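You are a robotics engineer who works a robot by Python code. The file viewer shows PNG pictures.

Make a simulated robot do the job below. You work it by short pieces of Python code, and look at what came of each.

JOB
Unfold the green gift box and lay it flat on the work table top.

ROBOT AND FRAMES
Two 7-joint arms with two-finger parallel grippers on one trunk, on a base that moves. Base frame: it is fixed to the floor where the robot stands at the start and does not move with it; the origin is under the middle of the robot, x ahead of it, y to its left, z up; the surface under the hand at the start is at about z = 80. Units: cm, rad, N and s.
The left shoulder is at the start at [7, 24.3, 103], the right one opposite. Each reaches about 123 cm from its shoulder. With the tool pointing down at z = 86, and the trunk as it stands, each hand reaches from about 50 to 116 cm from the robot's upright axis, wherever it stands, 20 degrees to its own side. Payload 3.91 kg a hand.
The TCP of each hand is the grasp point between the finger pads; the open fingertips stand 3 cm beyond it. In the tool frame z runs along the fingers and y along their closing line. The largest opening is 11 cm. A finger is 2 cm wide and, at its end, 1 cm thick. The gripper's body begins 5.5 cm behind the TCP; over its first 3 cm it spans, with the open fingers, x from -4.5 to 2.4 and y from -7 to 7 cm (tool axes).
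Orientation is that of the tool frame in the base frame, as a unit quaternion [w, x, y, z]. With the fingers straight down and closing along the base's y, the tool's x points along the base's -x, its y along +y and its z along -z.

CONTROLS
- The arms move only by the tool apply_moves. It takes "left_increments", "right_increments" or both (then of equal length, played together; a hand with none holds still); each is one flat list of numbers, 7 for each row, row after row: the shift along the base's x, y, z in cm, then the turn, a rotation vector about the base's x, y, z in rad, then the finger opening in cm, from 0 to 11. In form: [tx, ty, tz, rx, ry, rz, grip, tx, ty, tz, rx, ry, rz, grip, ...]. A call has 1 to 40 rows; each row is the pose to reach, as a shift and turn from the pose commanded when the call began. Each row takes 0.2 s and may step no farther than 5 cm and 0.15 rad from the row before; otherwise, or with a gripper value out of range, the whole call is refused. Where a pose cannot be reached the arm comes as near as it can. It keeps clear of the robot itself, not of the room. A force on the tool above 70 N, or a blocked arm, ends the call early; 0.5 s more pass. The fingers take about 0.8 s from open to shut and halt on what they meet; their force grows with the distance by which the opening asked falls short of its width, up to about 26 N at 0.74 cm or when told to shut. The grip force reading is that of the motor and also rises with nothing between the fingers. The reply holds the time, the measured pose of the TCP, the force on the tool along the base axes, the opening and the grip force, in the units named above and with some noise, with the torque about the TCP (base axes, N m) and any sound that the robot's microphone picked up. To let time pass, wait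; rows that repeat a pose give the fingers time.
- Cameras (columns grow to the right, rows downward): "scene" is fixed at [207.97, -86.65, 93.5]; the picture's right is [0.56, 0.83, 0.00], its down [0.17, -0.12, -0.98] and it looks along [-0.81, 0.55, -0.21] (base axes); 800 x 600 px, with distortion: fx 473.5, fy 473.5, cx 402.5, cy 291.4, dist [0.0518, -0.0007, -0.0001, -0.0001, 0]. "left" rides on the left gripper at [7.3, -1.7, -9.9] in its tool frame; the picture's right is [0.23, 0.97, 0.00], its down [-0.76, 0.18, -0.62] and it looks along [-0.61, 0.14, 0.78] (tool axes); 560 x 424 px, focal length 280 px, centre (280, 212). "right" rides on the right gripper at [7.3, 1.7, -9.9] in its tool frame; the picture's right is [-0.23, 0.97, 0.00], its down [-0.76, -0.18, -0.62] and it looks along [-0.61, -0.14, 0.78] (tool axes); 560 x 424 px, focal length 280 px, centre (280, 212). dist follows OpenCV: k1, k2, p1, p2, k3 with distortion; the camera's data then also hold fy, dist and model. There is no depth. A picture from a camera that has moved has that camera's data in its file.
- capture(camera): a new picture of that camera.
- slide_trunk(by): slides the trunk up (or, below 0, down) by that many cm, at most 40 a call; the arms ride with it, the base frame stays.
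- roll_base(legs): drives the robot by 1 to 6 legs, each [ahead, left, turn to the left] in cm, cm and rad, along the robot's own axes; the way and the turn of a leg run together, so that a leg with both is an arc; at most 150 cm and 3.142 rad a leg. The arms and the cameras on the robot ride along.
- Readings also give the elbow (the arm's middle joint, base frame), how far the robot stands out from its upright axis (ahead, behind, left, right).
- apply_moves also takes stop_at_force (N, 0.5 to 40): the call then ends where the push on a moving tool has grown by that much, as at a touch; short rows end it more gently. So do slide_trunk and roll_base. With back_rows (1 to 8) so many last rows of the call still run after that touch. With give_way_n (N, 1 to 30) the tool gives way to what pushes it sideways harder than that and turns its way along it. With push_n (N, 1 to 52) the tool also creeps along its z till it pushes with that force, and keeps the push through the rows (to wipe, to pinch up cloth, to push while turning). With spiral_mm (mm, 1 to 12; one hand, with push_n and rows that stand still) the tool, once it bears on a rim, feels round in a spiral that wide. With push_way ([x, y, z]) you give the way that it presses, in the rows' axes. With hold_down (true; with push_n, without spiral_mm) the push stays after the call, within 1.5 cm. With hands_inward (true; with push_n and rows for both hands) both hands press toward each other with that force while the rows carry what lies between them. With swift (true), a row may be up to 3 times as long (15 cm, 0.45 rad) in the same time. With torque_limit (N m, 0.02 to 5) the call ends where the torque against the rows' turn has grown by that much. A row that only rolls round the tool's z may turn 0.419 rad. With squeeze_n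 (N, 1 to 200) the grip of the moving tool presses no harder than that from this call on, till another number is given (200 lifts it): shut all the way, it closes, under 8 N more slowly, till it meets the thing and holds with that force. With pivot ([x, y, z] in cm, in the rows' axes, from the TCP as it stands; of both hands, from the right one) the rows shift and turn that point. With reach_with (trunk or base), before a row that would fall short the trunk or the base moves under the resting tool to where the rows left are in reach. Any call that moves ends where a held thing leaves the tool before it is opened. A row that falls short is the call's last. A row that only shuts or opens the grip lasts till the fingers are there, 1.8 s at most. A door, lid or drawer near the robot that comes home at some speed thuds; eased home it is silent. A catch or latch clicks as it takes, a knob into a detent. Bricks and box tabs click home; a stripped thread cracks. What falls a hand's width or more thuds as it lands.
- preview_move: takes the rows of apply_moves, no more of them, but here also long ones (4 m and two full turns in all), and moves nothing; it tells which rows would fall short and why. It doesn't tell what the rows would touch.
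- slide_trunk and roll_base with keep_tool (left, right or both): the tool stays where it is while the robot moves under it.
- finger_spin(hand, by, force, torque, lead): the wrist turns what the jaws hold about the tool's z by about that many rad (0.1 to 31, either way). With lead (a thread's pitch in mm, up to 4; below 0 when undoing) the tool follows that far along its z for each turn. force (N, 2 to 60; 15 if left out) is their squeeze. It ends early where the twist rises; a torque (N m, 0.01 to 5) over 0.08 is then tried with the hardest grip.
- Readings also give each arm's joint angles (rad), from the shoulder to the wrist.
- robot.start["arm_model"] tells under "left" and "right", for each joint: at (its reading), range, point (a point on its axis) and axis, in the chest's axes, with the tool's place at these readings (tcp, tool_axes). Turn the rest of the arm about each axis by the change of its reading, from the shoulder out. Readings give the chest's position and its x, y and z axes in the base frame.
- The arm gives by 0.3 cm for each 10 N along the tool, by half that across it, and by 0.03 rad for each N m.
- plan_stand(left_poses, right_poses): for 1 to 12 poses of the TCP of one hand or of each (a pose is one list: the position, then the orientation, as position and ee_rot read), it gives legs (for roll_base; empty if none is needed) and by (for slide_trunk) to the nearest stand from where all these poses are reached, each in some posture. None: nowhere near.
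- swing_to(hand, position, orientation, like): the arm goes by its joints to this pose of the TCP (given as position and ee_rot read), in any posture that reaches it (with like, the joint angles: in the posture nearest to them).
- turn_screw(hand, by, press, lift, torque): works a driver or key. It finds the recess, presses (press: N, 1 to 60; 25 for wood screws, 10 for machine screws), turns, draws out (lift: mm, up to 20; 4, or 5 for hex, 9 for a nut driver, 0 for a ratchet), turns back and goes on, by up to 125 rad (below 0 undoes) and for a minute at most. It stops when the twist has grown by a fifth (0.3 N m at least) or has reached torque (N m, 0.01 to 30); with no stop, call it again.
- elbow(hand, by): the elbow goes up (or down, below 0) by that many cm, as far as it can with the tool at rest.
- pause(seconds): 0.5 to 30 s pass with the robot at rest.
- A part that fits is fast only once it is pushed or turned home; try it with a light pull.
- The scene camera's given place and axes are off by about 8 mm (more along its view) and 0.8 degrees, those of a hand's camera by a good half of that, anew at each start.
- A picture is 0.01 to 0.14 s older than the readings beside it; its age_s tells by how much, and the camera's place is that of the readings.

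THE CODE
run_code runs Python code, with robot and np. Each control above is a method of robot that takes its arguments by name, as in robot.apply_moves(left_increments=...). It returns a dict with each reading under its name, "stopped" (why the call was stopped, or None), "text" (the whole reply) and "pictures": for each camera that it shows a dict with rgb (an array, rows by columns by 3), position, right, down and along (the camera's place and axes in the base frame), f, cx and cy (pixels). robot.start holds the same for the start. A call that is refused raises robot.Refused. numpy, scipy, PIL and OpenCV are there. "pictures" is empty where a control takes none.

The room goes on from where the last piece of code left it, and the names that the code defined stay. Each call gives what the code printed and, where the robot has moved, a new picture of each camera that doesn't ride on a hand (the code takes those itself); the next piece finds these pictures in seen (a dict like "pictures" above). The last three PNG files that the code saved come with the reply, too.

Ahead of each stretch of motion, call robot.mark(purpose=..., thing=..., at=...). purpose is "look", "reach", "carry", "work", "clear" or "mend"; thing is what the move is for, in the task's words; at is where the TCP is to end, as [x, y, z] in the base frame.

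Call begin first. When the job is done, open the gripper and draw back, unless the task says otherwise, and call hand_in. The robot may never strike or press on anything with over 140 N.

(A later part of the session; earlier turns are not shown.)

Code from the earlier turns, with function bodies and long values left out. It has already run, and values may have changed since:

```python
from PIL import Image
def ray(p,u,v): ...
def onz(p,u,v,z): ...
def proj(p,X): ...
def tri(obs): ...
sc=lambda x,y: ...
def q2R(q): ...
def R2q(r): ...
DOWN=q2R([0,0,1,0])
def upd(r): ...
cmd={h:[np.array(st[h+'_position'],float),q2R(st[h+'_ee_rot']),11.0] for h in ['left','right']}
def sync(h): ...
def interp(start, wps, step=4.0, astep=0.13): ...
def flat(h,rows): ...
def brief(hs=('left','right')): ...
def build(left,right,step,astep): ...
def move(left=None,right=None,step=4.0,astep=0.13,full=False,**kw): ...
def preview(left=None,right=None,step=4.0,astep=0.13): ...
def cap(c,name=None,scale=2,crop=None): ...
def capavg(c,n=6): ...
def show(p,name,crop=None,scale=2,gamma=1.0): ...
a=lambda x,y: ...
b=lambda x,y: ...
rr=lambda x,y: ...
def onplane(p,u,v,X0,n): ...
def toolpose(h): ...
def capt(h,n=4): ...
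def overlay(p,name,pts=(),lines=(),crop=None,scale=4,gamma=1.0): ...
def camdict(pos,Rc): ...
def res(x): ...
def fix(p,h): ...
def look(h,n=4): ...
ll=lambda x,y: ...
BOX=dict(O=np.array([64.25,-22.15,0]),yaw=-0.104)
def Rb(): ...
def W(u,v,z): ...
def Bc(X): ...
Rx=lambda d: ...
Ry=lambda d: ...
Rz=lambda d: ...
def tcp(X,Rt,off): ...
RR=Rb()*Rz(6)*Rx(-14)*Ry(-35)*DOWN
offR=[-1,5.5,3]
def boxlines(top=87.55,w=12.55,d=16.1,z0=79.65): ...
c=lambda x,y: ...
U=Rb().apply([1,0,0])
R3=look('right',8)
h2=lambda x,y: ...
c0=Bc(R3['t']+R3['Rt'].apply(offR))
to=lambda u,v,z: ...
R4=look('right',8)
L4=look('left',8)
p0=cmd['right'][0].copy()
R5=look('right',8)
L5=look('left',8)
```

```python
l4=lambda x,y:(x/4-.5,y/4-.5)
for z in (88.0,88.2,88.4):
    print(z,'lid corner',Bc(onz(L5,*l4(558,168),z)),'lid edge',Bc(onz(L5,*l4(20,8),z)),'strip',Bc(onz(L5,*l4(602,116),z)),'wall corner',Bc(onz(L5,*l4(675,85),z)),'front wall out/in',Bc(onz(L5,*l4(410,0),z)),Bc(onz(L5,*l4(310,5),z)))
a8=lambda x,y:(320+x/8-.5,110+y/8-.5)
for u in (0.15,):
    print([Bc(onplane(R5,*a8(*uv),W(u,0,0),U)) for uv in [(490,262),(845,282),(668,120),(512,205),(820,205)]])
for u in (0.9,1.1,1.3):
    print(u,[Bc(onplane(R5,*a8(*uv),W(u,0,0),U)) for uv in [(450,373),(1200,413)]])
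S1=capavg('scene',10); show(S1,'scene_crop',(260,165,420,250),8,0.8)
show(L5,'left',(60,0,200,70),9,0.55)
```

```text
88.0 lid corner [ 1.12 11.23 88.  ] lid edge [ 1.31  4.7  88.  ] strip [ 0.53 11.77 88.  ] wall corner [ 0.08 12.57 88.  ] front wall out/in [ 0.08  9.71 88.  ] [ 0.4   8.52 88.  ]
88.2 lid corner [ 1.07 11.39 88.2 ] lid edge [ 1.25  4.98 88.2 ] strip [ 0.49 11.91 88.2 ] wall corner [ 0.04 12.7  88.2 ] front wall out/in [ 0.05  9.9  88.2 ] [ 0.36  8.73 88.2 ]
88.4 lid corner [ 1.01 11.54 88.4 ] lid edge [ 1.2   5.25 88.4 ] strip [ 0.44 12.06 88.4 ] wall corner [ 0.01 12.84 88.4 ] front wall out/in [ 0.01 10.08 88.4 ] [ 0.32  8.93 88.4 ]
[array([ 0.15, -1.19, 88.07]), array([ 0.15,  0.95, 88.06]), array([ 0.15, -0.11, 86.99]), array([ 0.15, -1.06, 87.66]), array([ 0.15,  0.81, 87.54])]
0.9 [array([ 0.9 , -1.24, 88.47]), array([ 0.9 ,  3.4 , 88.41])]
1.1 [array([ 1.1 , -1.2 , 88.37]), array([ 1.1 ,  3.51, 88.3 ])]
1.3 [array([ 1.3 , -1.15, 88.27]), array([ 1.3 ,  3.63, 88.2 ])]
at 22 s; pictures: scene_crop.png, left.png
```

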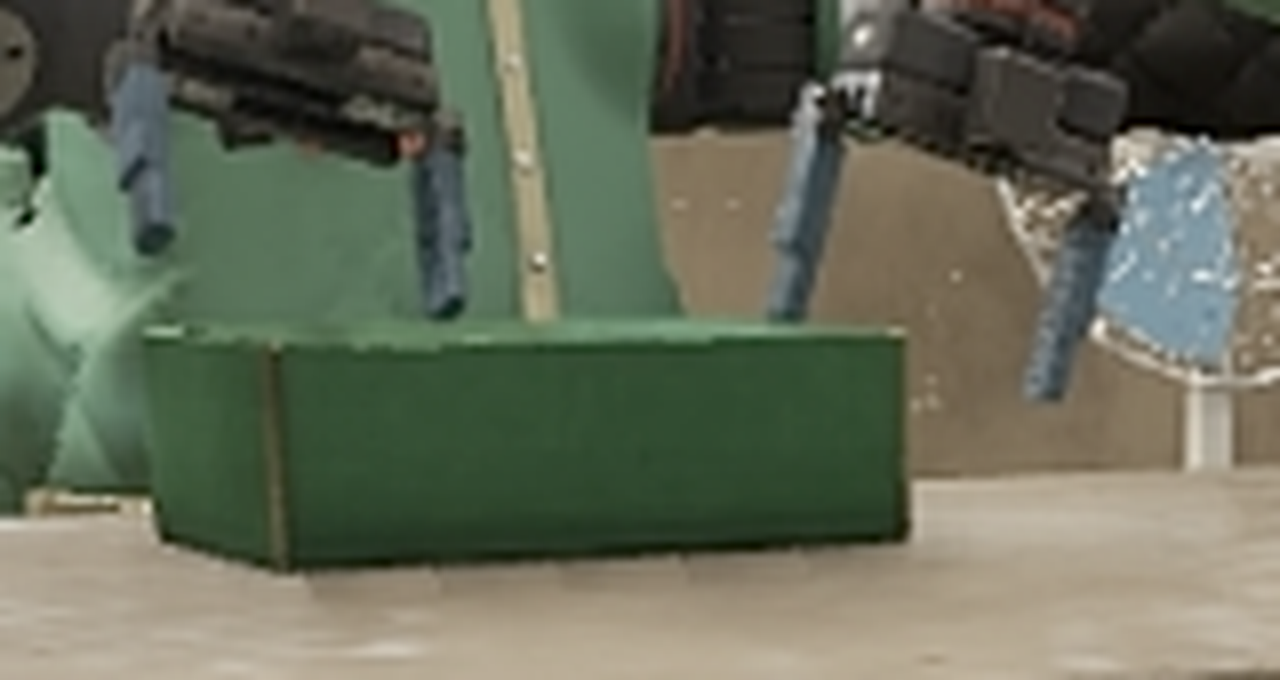

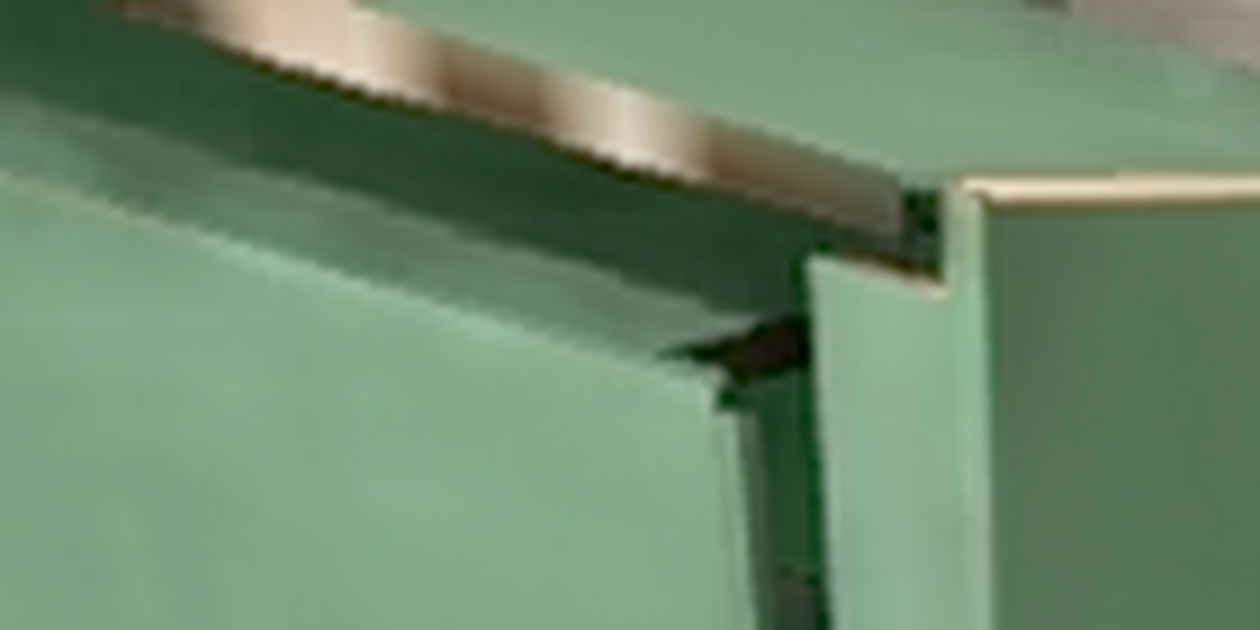

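```python
c0=Bc(R5['t']+R5['Rt'].apply(offR))
biasR=W(*c0)-(cmd['right'][0]+cmd['right'][1].apply(offR)); print('bias',biasR)
RR2=Rb()*Rz(5)*Rx(-9)*Ry(-7)*DOWN
TR=lambda u,v,z,Rt=None: tcp(W(u,v,z)-biasR,RR2 if Rt is None else Rt,offR)
robot.mark(purpose='mend',thing='tuck flap in the thumb notch, lower down, after the finger slipped',at=list(map(float,TR(0.8,-0.6,87.6))))
move(right=[(TR(0.6,-0.62,89.0),RR2,None,5),(TR(0.6,-0.62,88.3),RR2,None,2)])
R6=look('right',8); print('right corner',Bc(R6['t']+R6['Rt'].apply(offR)))
overlay(R6,'a',lines=[[W(0.15,-0.12+1.08*np.cos(t),88.07-1.08*np.sin(t)) for t in np.linspace(0,np.pi,12)],[W(1.2,-5,88.3),W(1.2,5,88.3)]],crop=(320,100,480,210),scale=8,gamma=0.7); show(R6,'right',None,2)
```

```text
bias [-0.08 -0.22 -0.06]
t 24.1 rows 7
right pos [63.42, -27.48, 91.95] q [0.06, 0.003, 0.995, -0.078] F [-0.1, 0.9, 0.6] T [-0.02, 0.0, -0.02] w 11.01 ff 0.1
  >> left_still pressing with: 12
  >> right joints allow a turn about the tool's z of: [5.061, -0.873]
right corner [ 0.41 -0.37 88.3 ]
at 24 s; pictures: scene, a.png, right.png
```

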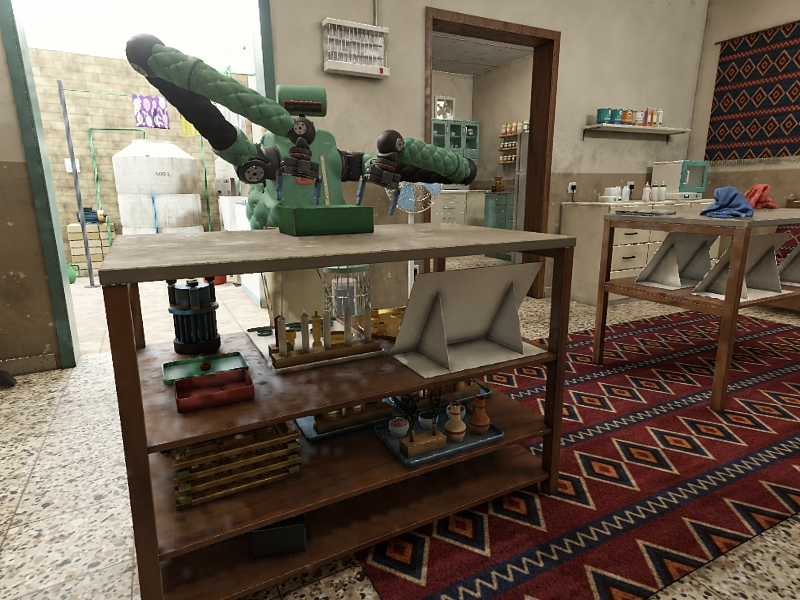

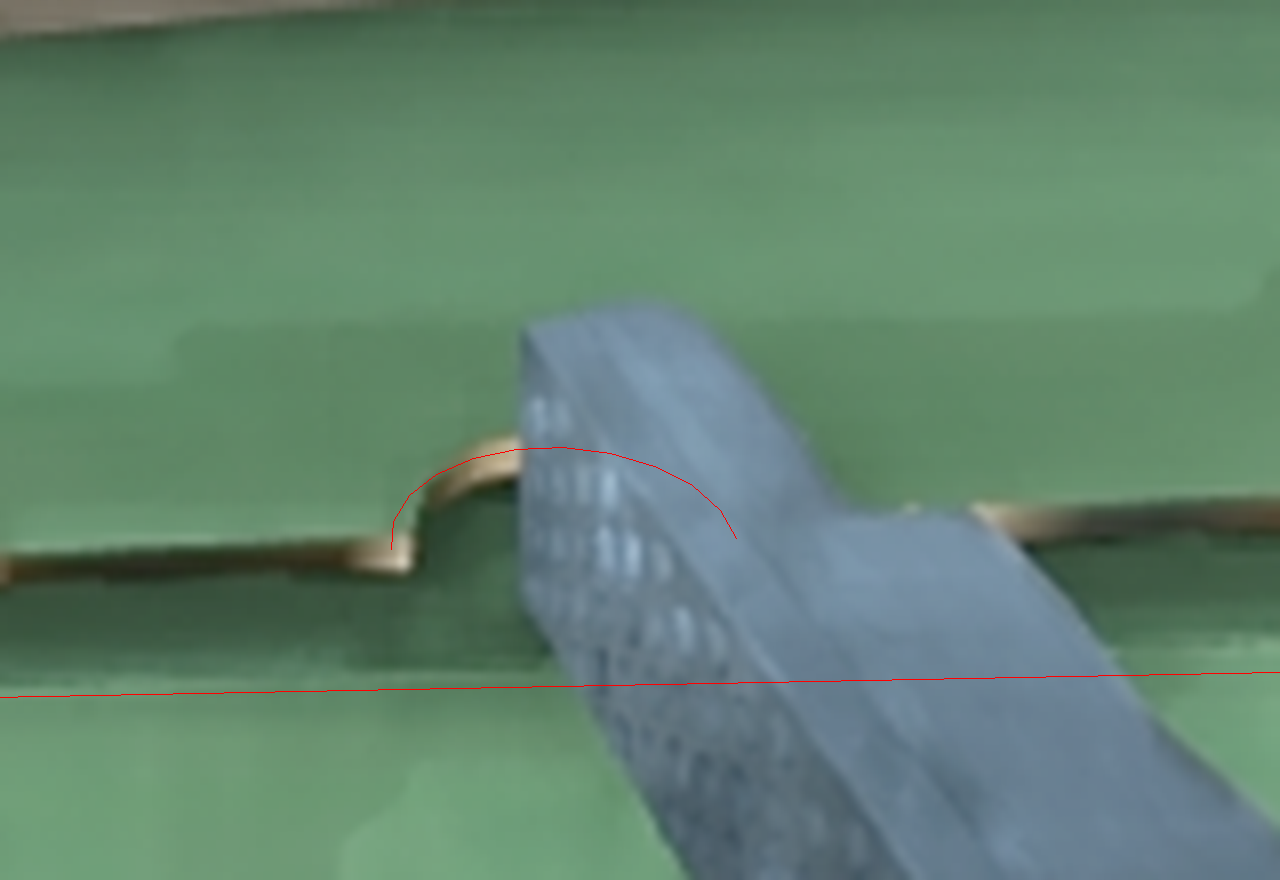

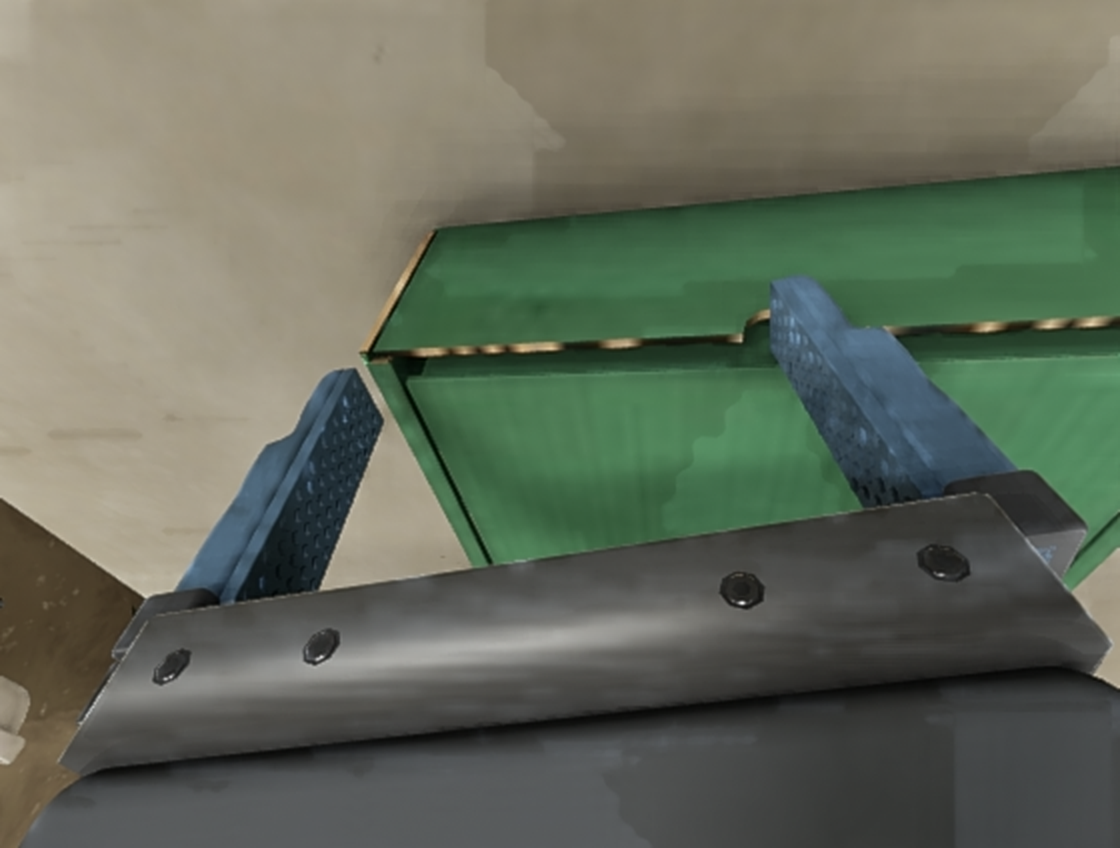

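```python
c0=Bc(R6['t']+R6['Rt'].apply(offR))
biasR=W(*c0)-(cmd['right'][0]+cmd['right'][1].apply(offR)); print('bias',biasR)
def meanF(r,h):
    return Rb().inv().apply(r.get(h+'_mean force',r[h+'_force']))
move(right=[(TR(0.6,-0.5,87.45),RR2,None,3),(TR(1.0,-0.5,87.45),RR2,None,2),(None,None,None,2)],stop_at_force=3)
R6=look('right',4); print('right corner',Bc(R6['t']+R6['Rt'].apply(offR)))
show(R6,'a',(320,100,480,210),8,0.7)
```

```text
bias [-0.25  0.05 -0.06]
STOPPED stopped in row 6 (right hand): the force on the tool changed by as much as was asked; the commanded pose now lies on the row's line, as far along as the tool got
t 25.9 rows 7
right pos [63.85, -27.74, 90.86] q [0.06, 0.003, 0.995, -0.077] F [0.3, -0.8, 0.9] T [0.05, -0.02, -0.01] w 11.01 ff 0.1
  >> left_still pressing with: 12
  >> right joints allow a turn about the tool's z of: [5.061, -0.873]
  >> stopped in row 6 (right hand): the force on the tool changed by as much as was asked; the commanded pose now lies on the row's line, as far along as the tool got
right corner [ 1.08 -0.63 87.42]
at 26 s; pictures: scene, a.png
```

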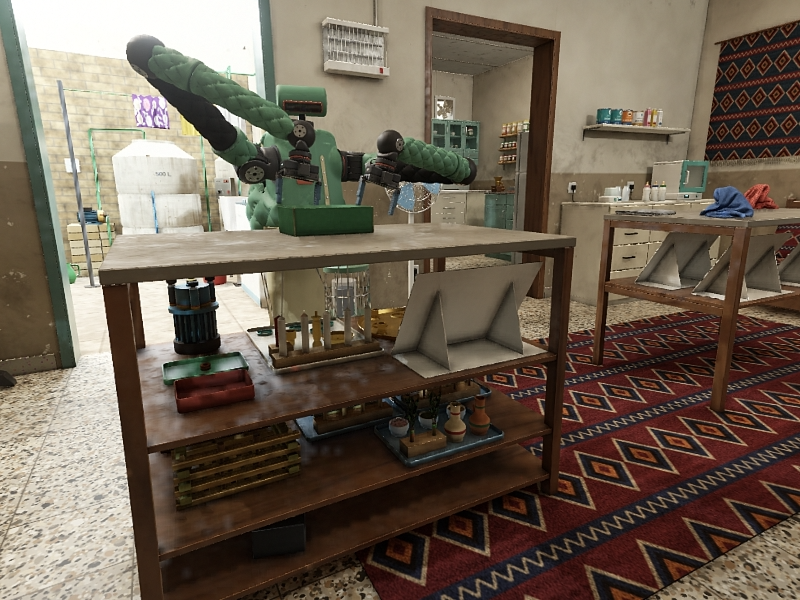

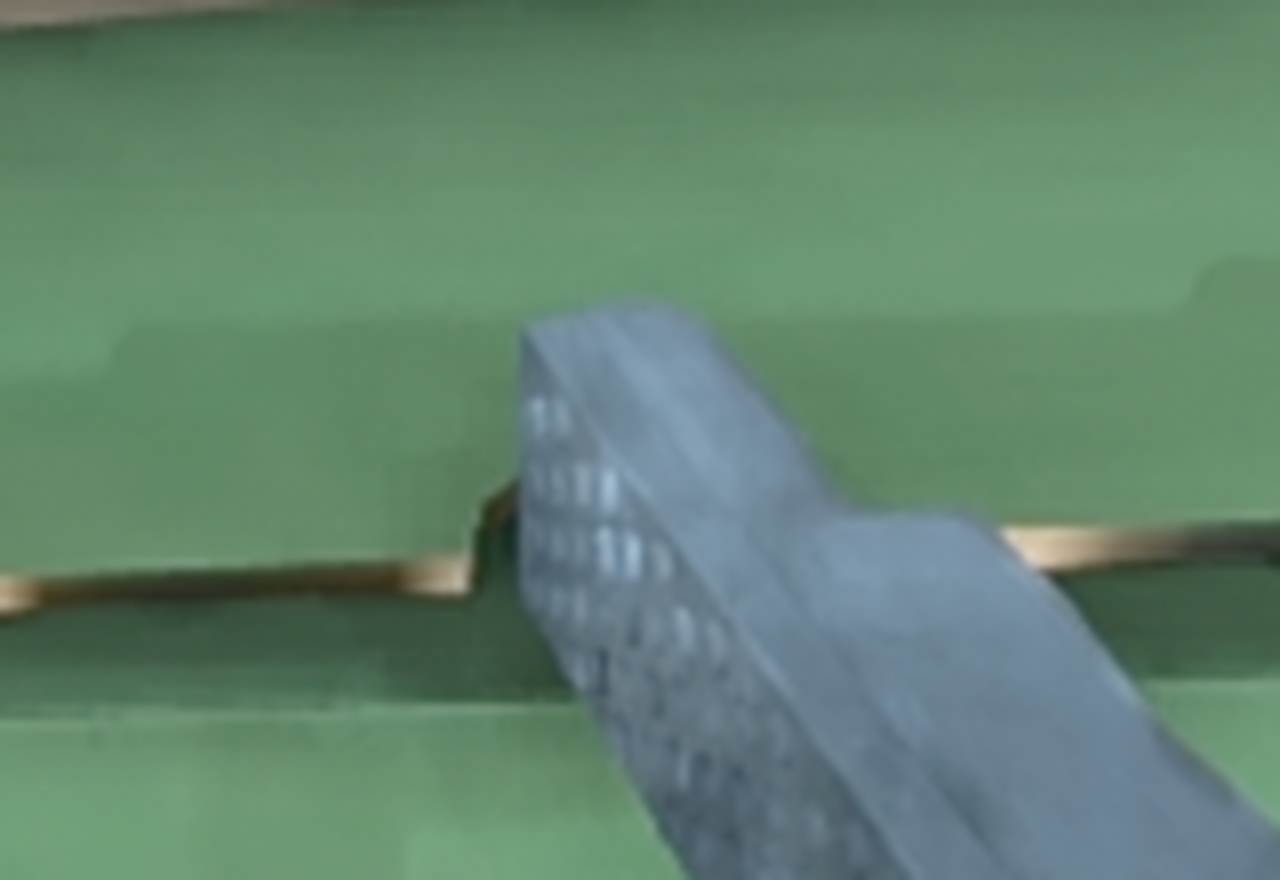

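```python
cmd['right'][1]=RR2
robot.mark(purpose='work',thing='lid of the green gift box: press the tuck flap and lift',at=list(map(float,cmd['right'][0]+[0.7,0,0.7])))
ims=[]
def stepR(du,dz,dv=0,n=1):
    p0=cmd['right'][0].copy()
    r=move(right=[(p0+Rb().apply([du,dv,dz]),None,None,n),(None,None,None,3)])
    q=look('right',3); print('== corner',Bc(q['t']+q['Rt'].apply(offR)),'F',meanF(r,'right'))
    return q
for du,dz in [(0.45,0.15),(0.15,0.45)]:
    q=stepR(du,dz,0.05); ims.append(Image.fromarray((255*(q['rgb']/255.)**0.7).astype(np.uint8)).crop((320,130,480,210)).resize((1280,640),Image.LANCZOS))
im=Image.new('RGB',(1280,1280)); [im.paste(x,(0,640*i)) for i,x in enumerate(ims)]; im.save('a.png')
L5=look('left',4); show(L5,'left',(0,0,280,240),4,0.8)
```

```text
t 26.7 rows 4
right pos [64.28, -27.82, 91.16] q [0.058, 0.002, 0.995, -0.077] F [-2.7, 1.5, 0.2] T [0.02, 0.12, 0.16] w 11.01 ff 0.0
  >> left_mean force: [1.13, 0.7, 12.13]
  >> left_still pressing with: 12
  >> right_mean force: [-3.42, 0.19, 0.07]
  >> right joints allow a turn about the tool's z of: [5.061, -0.873]
== corner [ 1.26 -0.61 87.57] F [-3.42 -0.17  0.07]
t 27.6 rows 4
right pos [64.48, -27.67, 91.73] q [0.058, 0.002, 0.995, -0.078] F [-1.9, 0.5, 0.6] T [0.04, 0.12, 0.08] w 11.01 ff 0.0
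  >> left_mean force: [0.94, 0.7, 12.57]
  >> left_still pressing with: 12
  >> right_mean force: [-3.0, 0.04, 0.31]
  >> right joints allow a turn about the tool's z of: [5.061, -0.873]
== corner [ 1.46 -0.63 87.91] F [-2.99 -0.27  0.31]
at 28 s; pictures: scene, a.png, left.png
```

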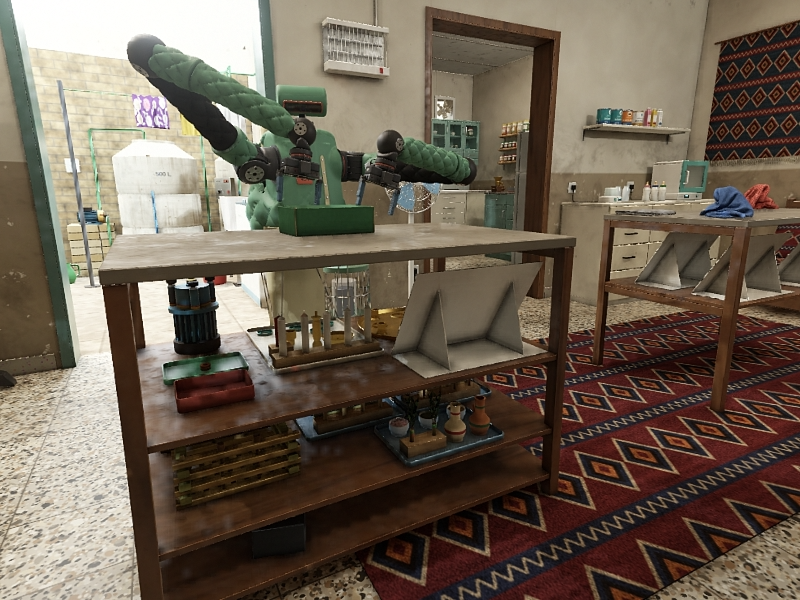

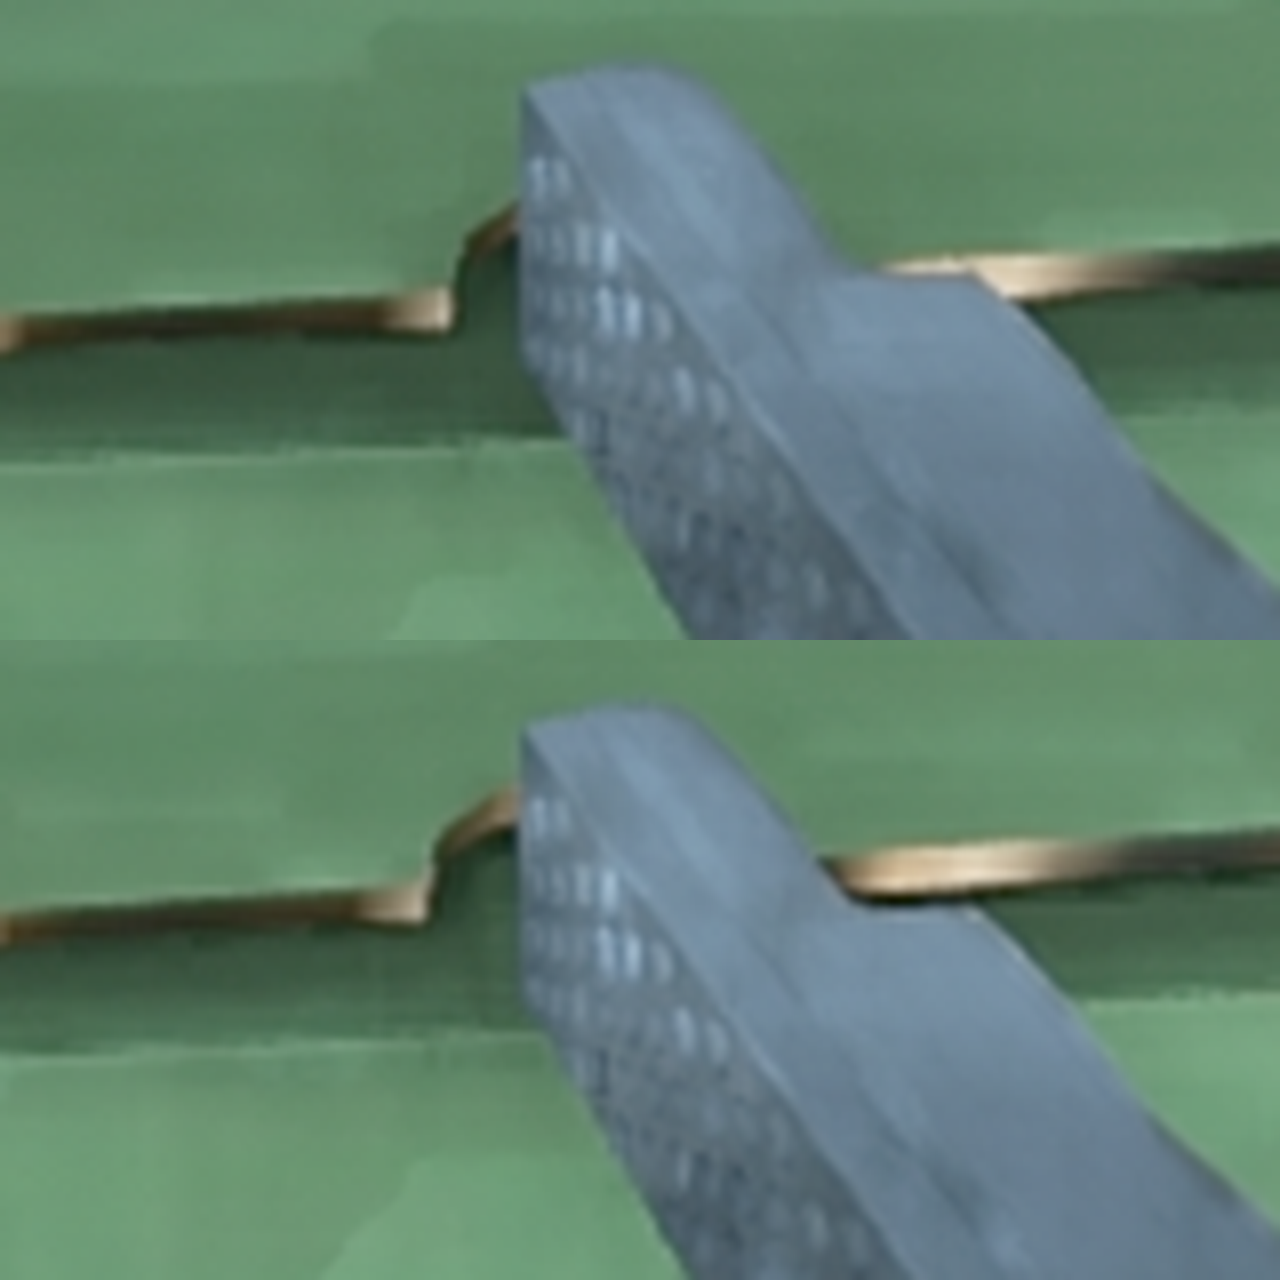

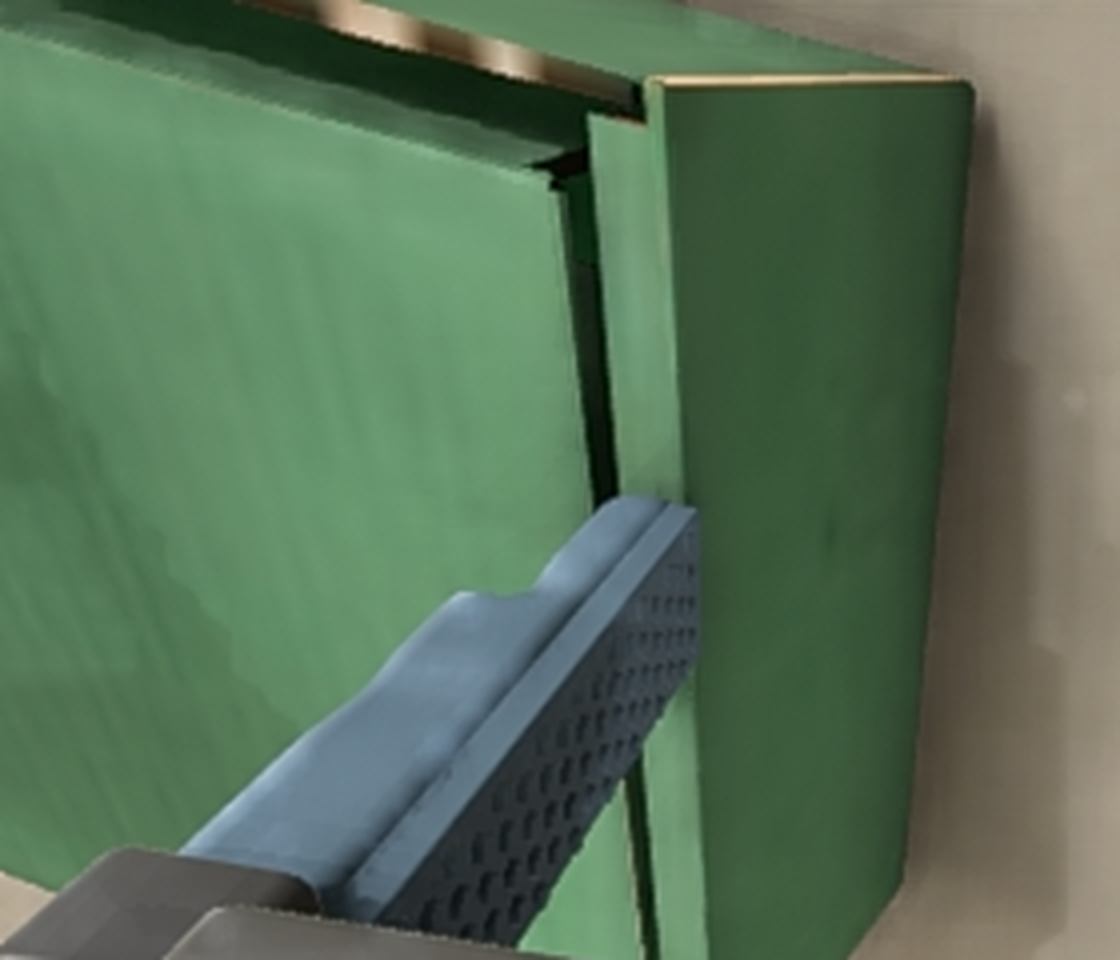

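```python
RB=lambda a_: Rb()*Ry(-a_)*Rz(-90)*DOWN
offP=np.array([0,-5.5,3.]); offO=np.array([0,-6.5,3.])
p0=cmd['right'][0].copy()
w1=(p0+U*0.2+[0,0,2.5],None,None,1)
pB=tcp(W(0.7,2.8,89.6)-biasR,RB(45),offO)
print(pB)
rows=interp(cmd['right'],[w1,(pB,RB(45),11)])
for p_,r_,g_ in rows: print(Bc(p_+r_.apply([0,6,3])),Bc(p_+r_.apply([0,-6,3])))
preview(right=[w1,(pB,RB(45),11)])
```

```text
[ 67.94 -19.74  96.38]
[ 0.87 -0.03 90.08] [  1.9  -11.84  91.96]
[ 1.8   0.76 90.61] [  1.51 -11.18  91.77]
[ 2.72  1.45 91.18] [  1.13 -10.44  91.57]
[ 3.63  2.03 91.78] [ 0.8  -9.62 91.35]
[ 4.52  2.51 92.41] [ 0.51 -8.72 91.13]
[ 5.37  2.89 93.06] [ 0.27 -7.76 90.91]
[ 6.17  3.17 93.73] [ 0.1  -6.73 90.7 ]
[ 6.91  3.36 94.4 ] [-0.01 -5.64 90.5 ]
[ 7.58  3.46 95.06] [-0.05 -4.5  90.33]
[ 8.17  3.48 95.71] [-0.02 -3.33 90.18]
[ 8.68  3.43 96.34] [ 0.09 -2.12 90.07]
[ 9.1   3.32 96.94] [ 0.28 -0.9  89.99]
[ 9.43  3.17 97.51] [ 0.55  0.33 89.95]
[ 9.66  2.99 98.03] [ 0.89  1.56 89.96]
[ 9.79  2.78 98.5 ] [ 1.3   2.78 90.02]
every row is in reach
at 28 s; pictures: scene
```

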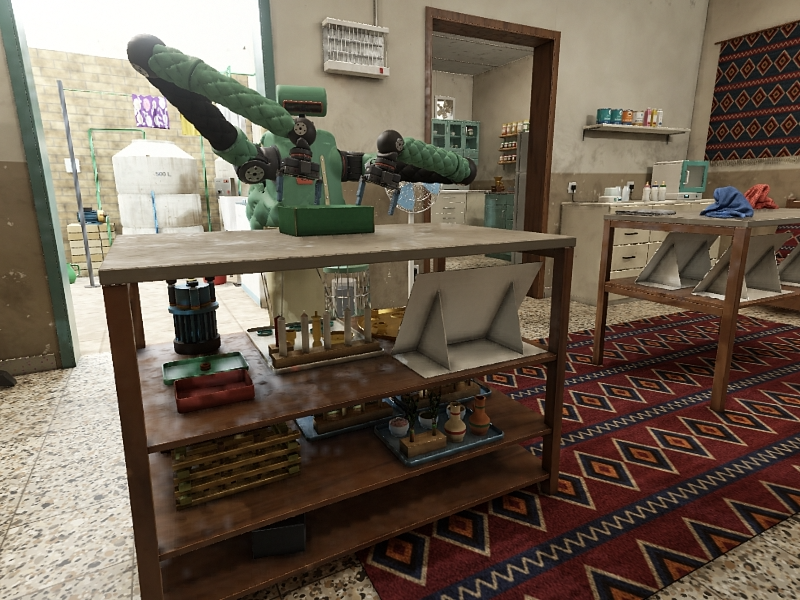

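```python
robot.mark(purpose='mend',thing='gap behind the front wall of the green gift box, pad toward the tuck flap',at=list(map(float,pB)))
move(right=[w1,(pB,RB(45),11)])
brief(['left'])
R7=look('right',6); print('outer edge',Bc(R7['t']+R7['Rt'].apply(offO)))
overlay(R7,'right',lines=[[W(0.1,-12.4,88.07),W(0.1,12.4,88.07)],[W(1.2,-11,88.3),W(1.2,11,88.3)]],scale=2.5,gamma=0.8)
L5=look('left',4); show(L5,'left',None,2,0.8)
```

```text
t 31.3 rows 15
right pos [67.95, -19.77, 96.82] q [0.284, 0.686, 0.618, 0.258] F [-0.5, -0.3, -0.3] T [-0.02, 0.01, 0.0] w 11.01 ff 0.1
  >> left_still pressing with: 12
  >> right joints allow a turn about the tool's z of: [2.967, -3.316]
left pos [71.44, -3.9, 89.28] q [-0.003, 0.051, 0.988, -0.143] F [1.5, 1.6, 13.4] T [-0.82, 0.01, 0.09] w 11.0 ff 0.0
outer edge [ 0.92  2.7  90.07]
at 31 s; pictures: scene, right.png, left.png
```

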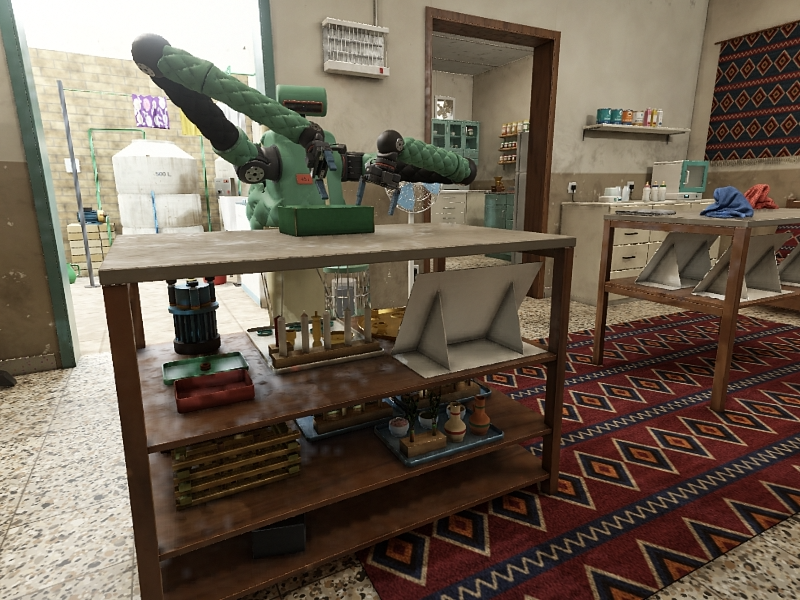

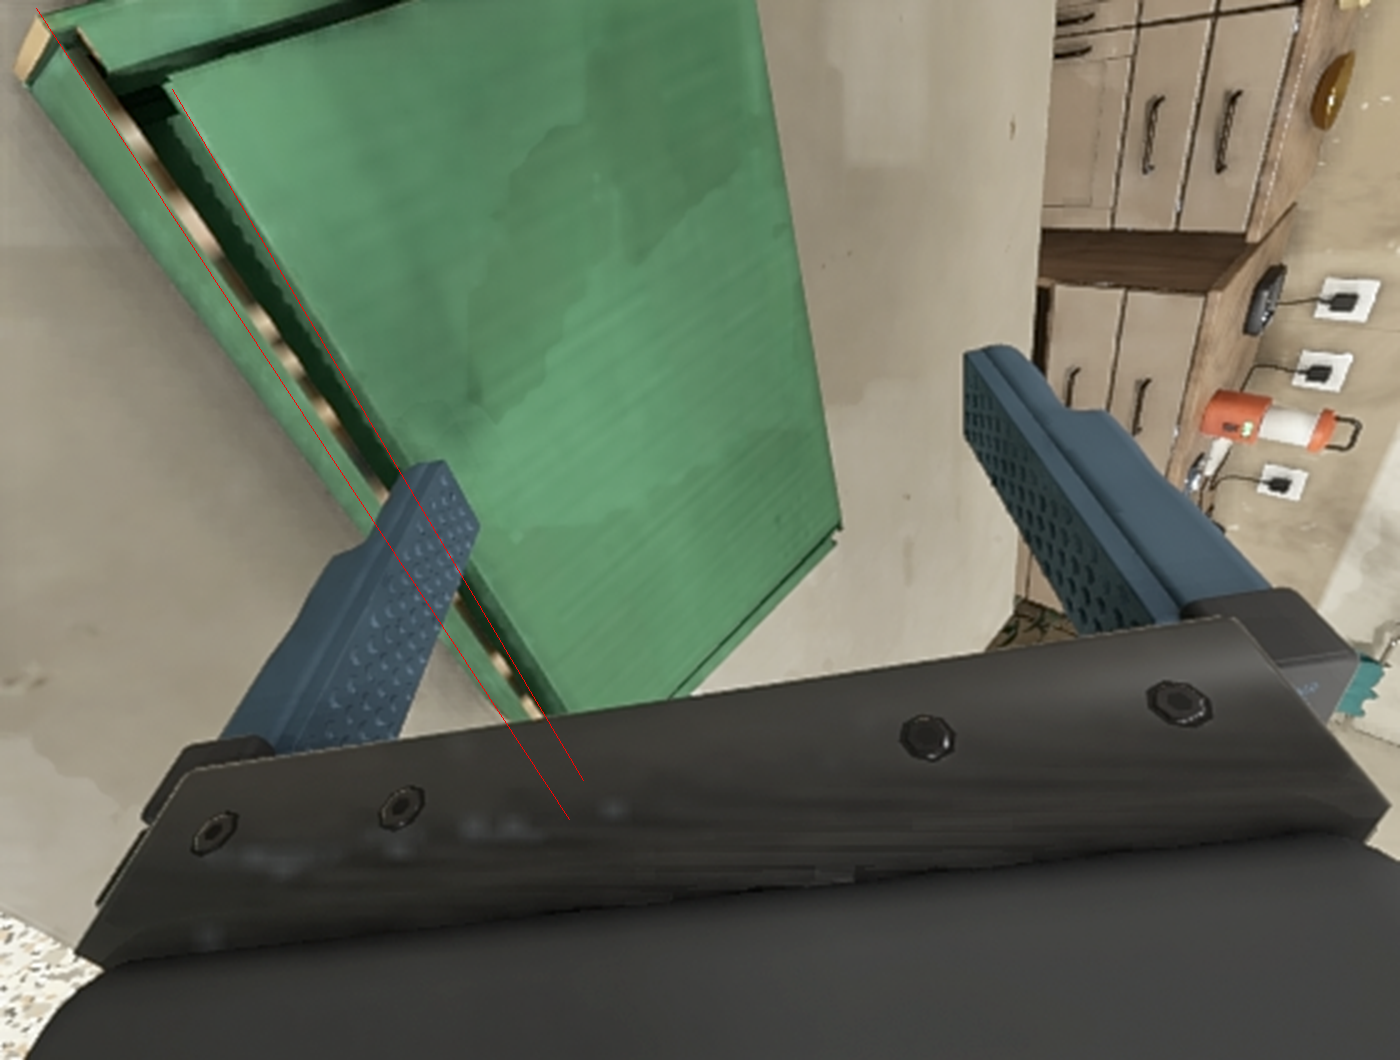

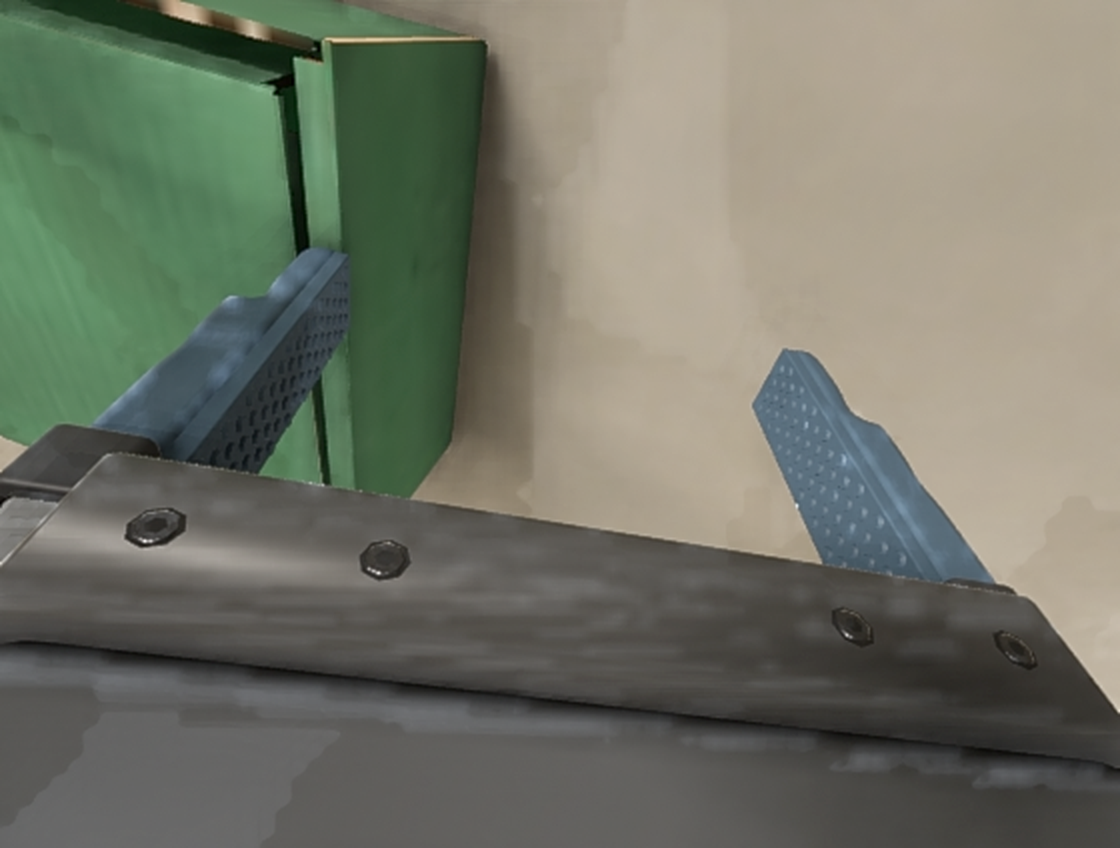

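```python
R7=look('right',12)
show(R7,'a',(0,0,130,110),10,0.5)
show(R7,'b',(110,130,250,300),7,0.5)
print('cam',Bc(R7['position']))
for z in (88.07,88.3):
    print(z,[Bc(onz(R7,*c(*uv),z)) for uv in [(163,85),(400,470),(565,712),(172,77),(841,527),(835,545),(755,0),(110,72),(45,15)]])
```

```text
cam [ -2.33  10.37 105.1 ]
88.07 [array([ 1.15, 11.1 , 88.07]), array([ 1.27,  2.73, 88.07]), array([ 1.88, -7.85, 88.07]), array([ 1.35, 11.17, 88.07]), array([ 17.23, -10.75,  88.07]), array([ 16.64, -11.42,  88.07]), array([16.64,  9.57, 88.07]), array([ 0.52, 11.44, 88.07]), array([ 0.15, 12.3 , 88.07])]
88.3 [array([ 1.11, 11.09, 88.3 ]), array([ 1.22,  2.83, 88.3 ]), array([ 1.82, -7.6 , 88.3 ]), array([ 1.3 , 11.16, 88.3 ]), array([ 16.97, -10.47,  88.3 ]), array([ 16.38, -11.13,  88.3 ]), array([16.39,  9.58, 88.3 ]), array([ 0.48, 11.42, 88.3 ]), array([ 0.12, 12.27, 88.3 ])]
at 31 s; pictures: a.png, b.png
```

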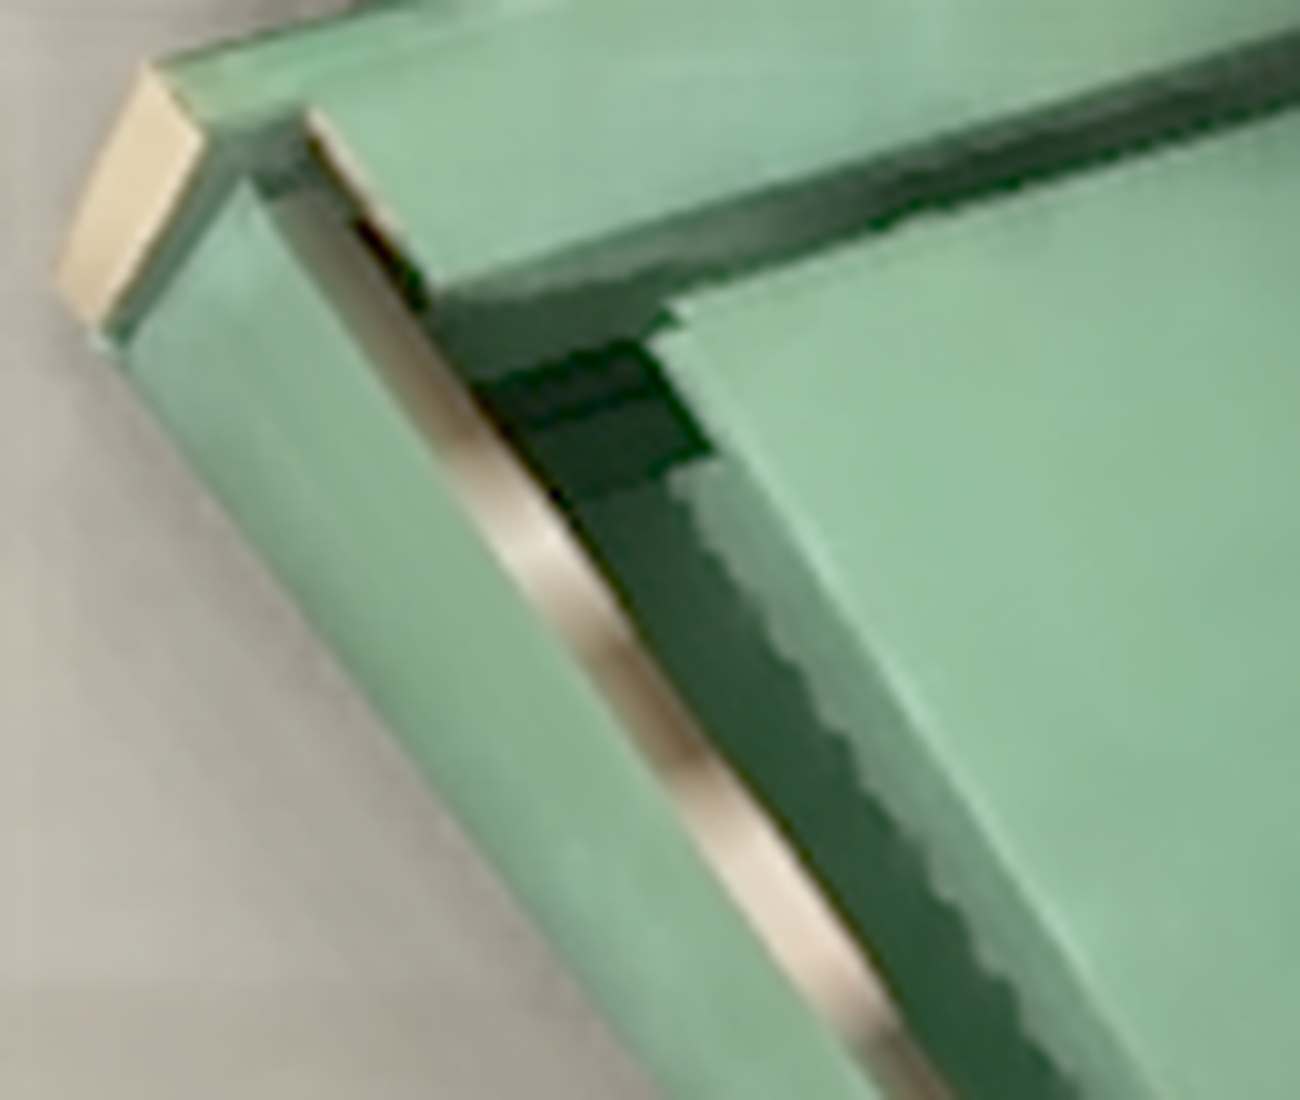

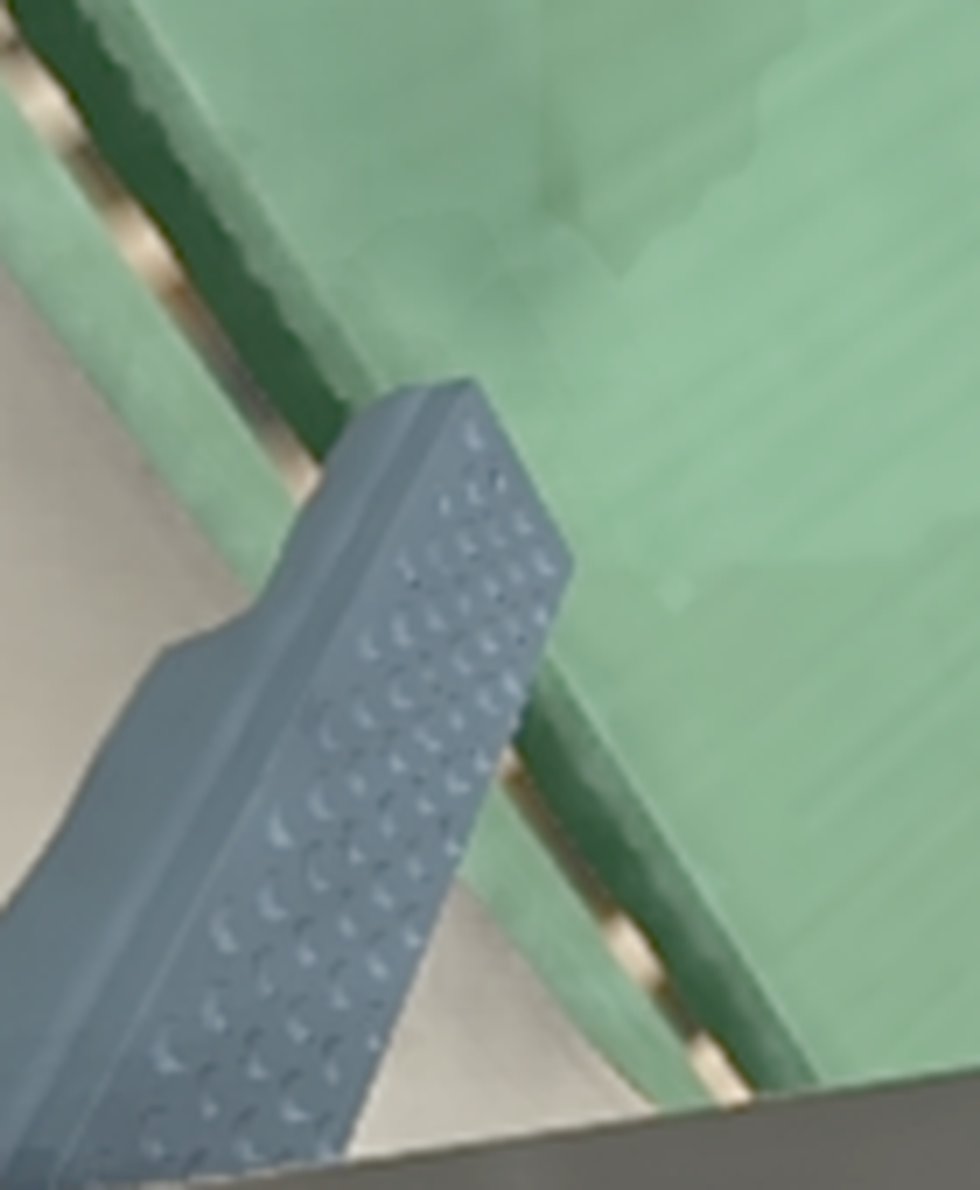

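```python
b7=lambda x,y:(110+x/7-.5,130+y/7-.5); a10=lambda x,y:(x/10-.5,y/10-.5)
print('lid edge',[Bc(onz(R7,*uv,88.3)) for uv in [a10(650,340),a10(1155,1100),b7(130,0),b7(385,385),b7(548,650),b7(820,1085)]])
print('wall inner',[Bc(onz(R7,*uv,88.07)) for uv in [a10(470,385),a10(950,1100),b7(0,15),b7(322,462),b7(515,740),b7(755,1095)]])
print('wall outer',[Bc(onz(R7,*uv,88.07)) for uv in [a10(248,185),a10(885,1100),b7(0,80),b7(298,505),b7(500,785),b7(722,1100)]])
print('wall bottom',[Bc(onz(R7,*uv,80.05)) for uv in [a10(115,355),a10(670,1100),b7(0,270),b7(250,600),b7(460,880),b7(655,1105)]])
print('pad',Bc(R7['t']+R7['Rt'].apply([[1,-5.5,3],[-1,-5.5,3]])))
```

```text
lid edge [array([ 1.1 , 11.09, 88.3 ]), array([ 1.3 ,  7.66, 88.3 ]), array([ 1.36,  6.55, 88.3 ]), array([ 1.57,  2.84, 88.3 ]), array([ 1.66, -0.39, 88.3 ]), array([ 1.89, -7.71, 88.3 ])]
wall inner [array([ 0.41, 11.1 , 88.07]), array([ 0.5 ,  7.97, 88.07]), array([ 0.54,  6.78, 88.07]), array([ 0.82,  2.41, 88.07]), array([ 0.99, -1.19, 88.07]), array([ 1.22, -7.34, 88.07])]
wall outer [array([ 0.1 , 11.89, 88.07]), array([ 0.24,  8.07, 88.07]), array([ 0.29,  6.37, 88.07]), array([ 0.45,  2.18, 88.07]), array([ 0.64, -1.53, 88.07]), array([ 0.87, -7.04, 88.07])]
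wall bottom [array([ 0.11, 12.  , 80.05]), array([ 0.27,  7.46, 80.05]), array([ 0.4 ,  2.67, 80.05]), array([ 0.62, -2.45, 80.05]), array([ 0.84, -8.09, 80.05]), array([  1.41, -14.27,  80.05])]
pad [[ 1.63  3.7  90.78]
 [ 1.63  1.7  90.78]]
at 31 s; pictures: none, as the robot has not moved
```

```python
BOX['O']=W(0.57,-0.1,0); BOX['yaw']=-0.066; U=Rb().apply([1,0,0]); V=Rb().apply([0,1,0])
def rebias(q,h):
    return q['t']-cmd[h][0]
biasR=rebias(R7,'right'); print(biasR, Bc(R7['t']+R7['Rt'].apply(offO)))
TB=lambda u,v,z,a_,off=offO: tcp(W(u,v,z)-biasR,RB(a_),off)
robot.mark(purpose='reach',thing='gap between front wall and tuck flap of the green gift box',at=list(map(float,TB(0.6,2.8,87.7,45))))
move(right=[(TB(0.62,2.8,88.8,45),RB(45),None,2),(TB(0.62,2.8,87.2,45),None,None,7)],stop_at_force=2.5)
R8=look('right',6); print('outer edge',Bc(R8['t']+R8['Rt'].apply(offO)))
show(R8,'b',(90,110,250,290),6,0.55)
```

```text
[-0.05 -0.09  0.41] [ 0.46  2.79 90.07]
STOPPED stopped in row 7 (right hand): the force on the tool changed by as much as was asked; the commanded pose now lies on the row's line, as far along as the tool got
t 33.3 rows 9
right pos [68.28, -19.68, 94.5] q [0.281, 0.674, 0.63, 0.264] F [0.1, -0.3, 1.2] T [0.01, -0.02, -0.01] w 11.01 ff 0.1
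  >> left_still pressing with: 12
  >> right joints allow a turn about the tool's z of: [2.967, -3.316]
  >> stopped in row 7 (right hand): the force on the tool changed by as much as was asked; the commanded pose now lies on the row's line, as far along as the tool got
outer edge [ 0.79  2.86 87.99]
at 33 s; pictures: scene, b.png
```

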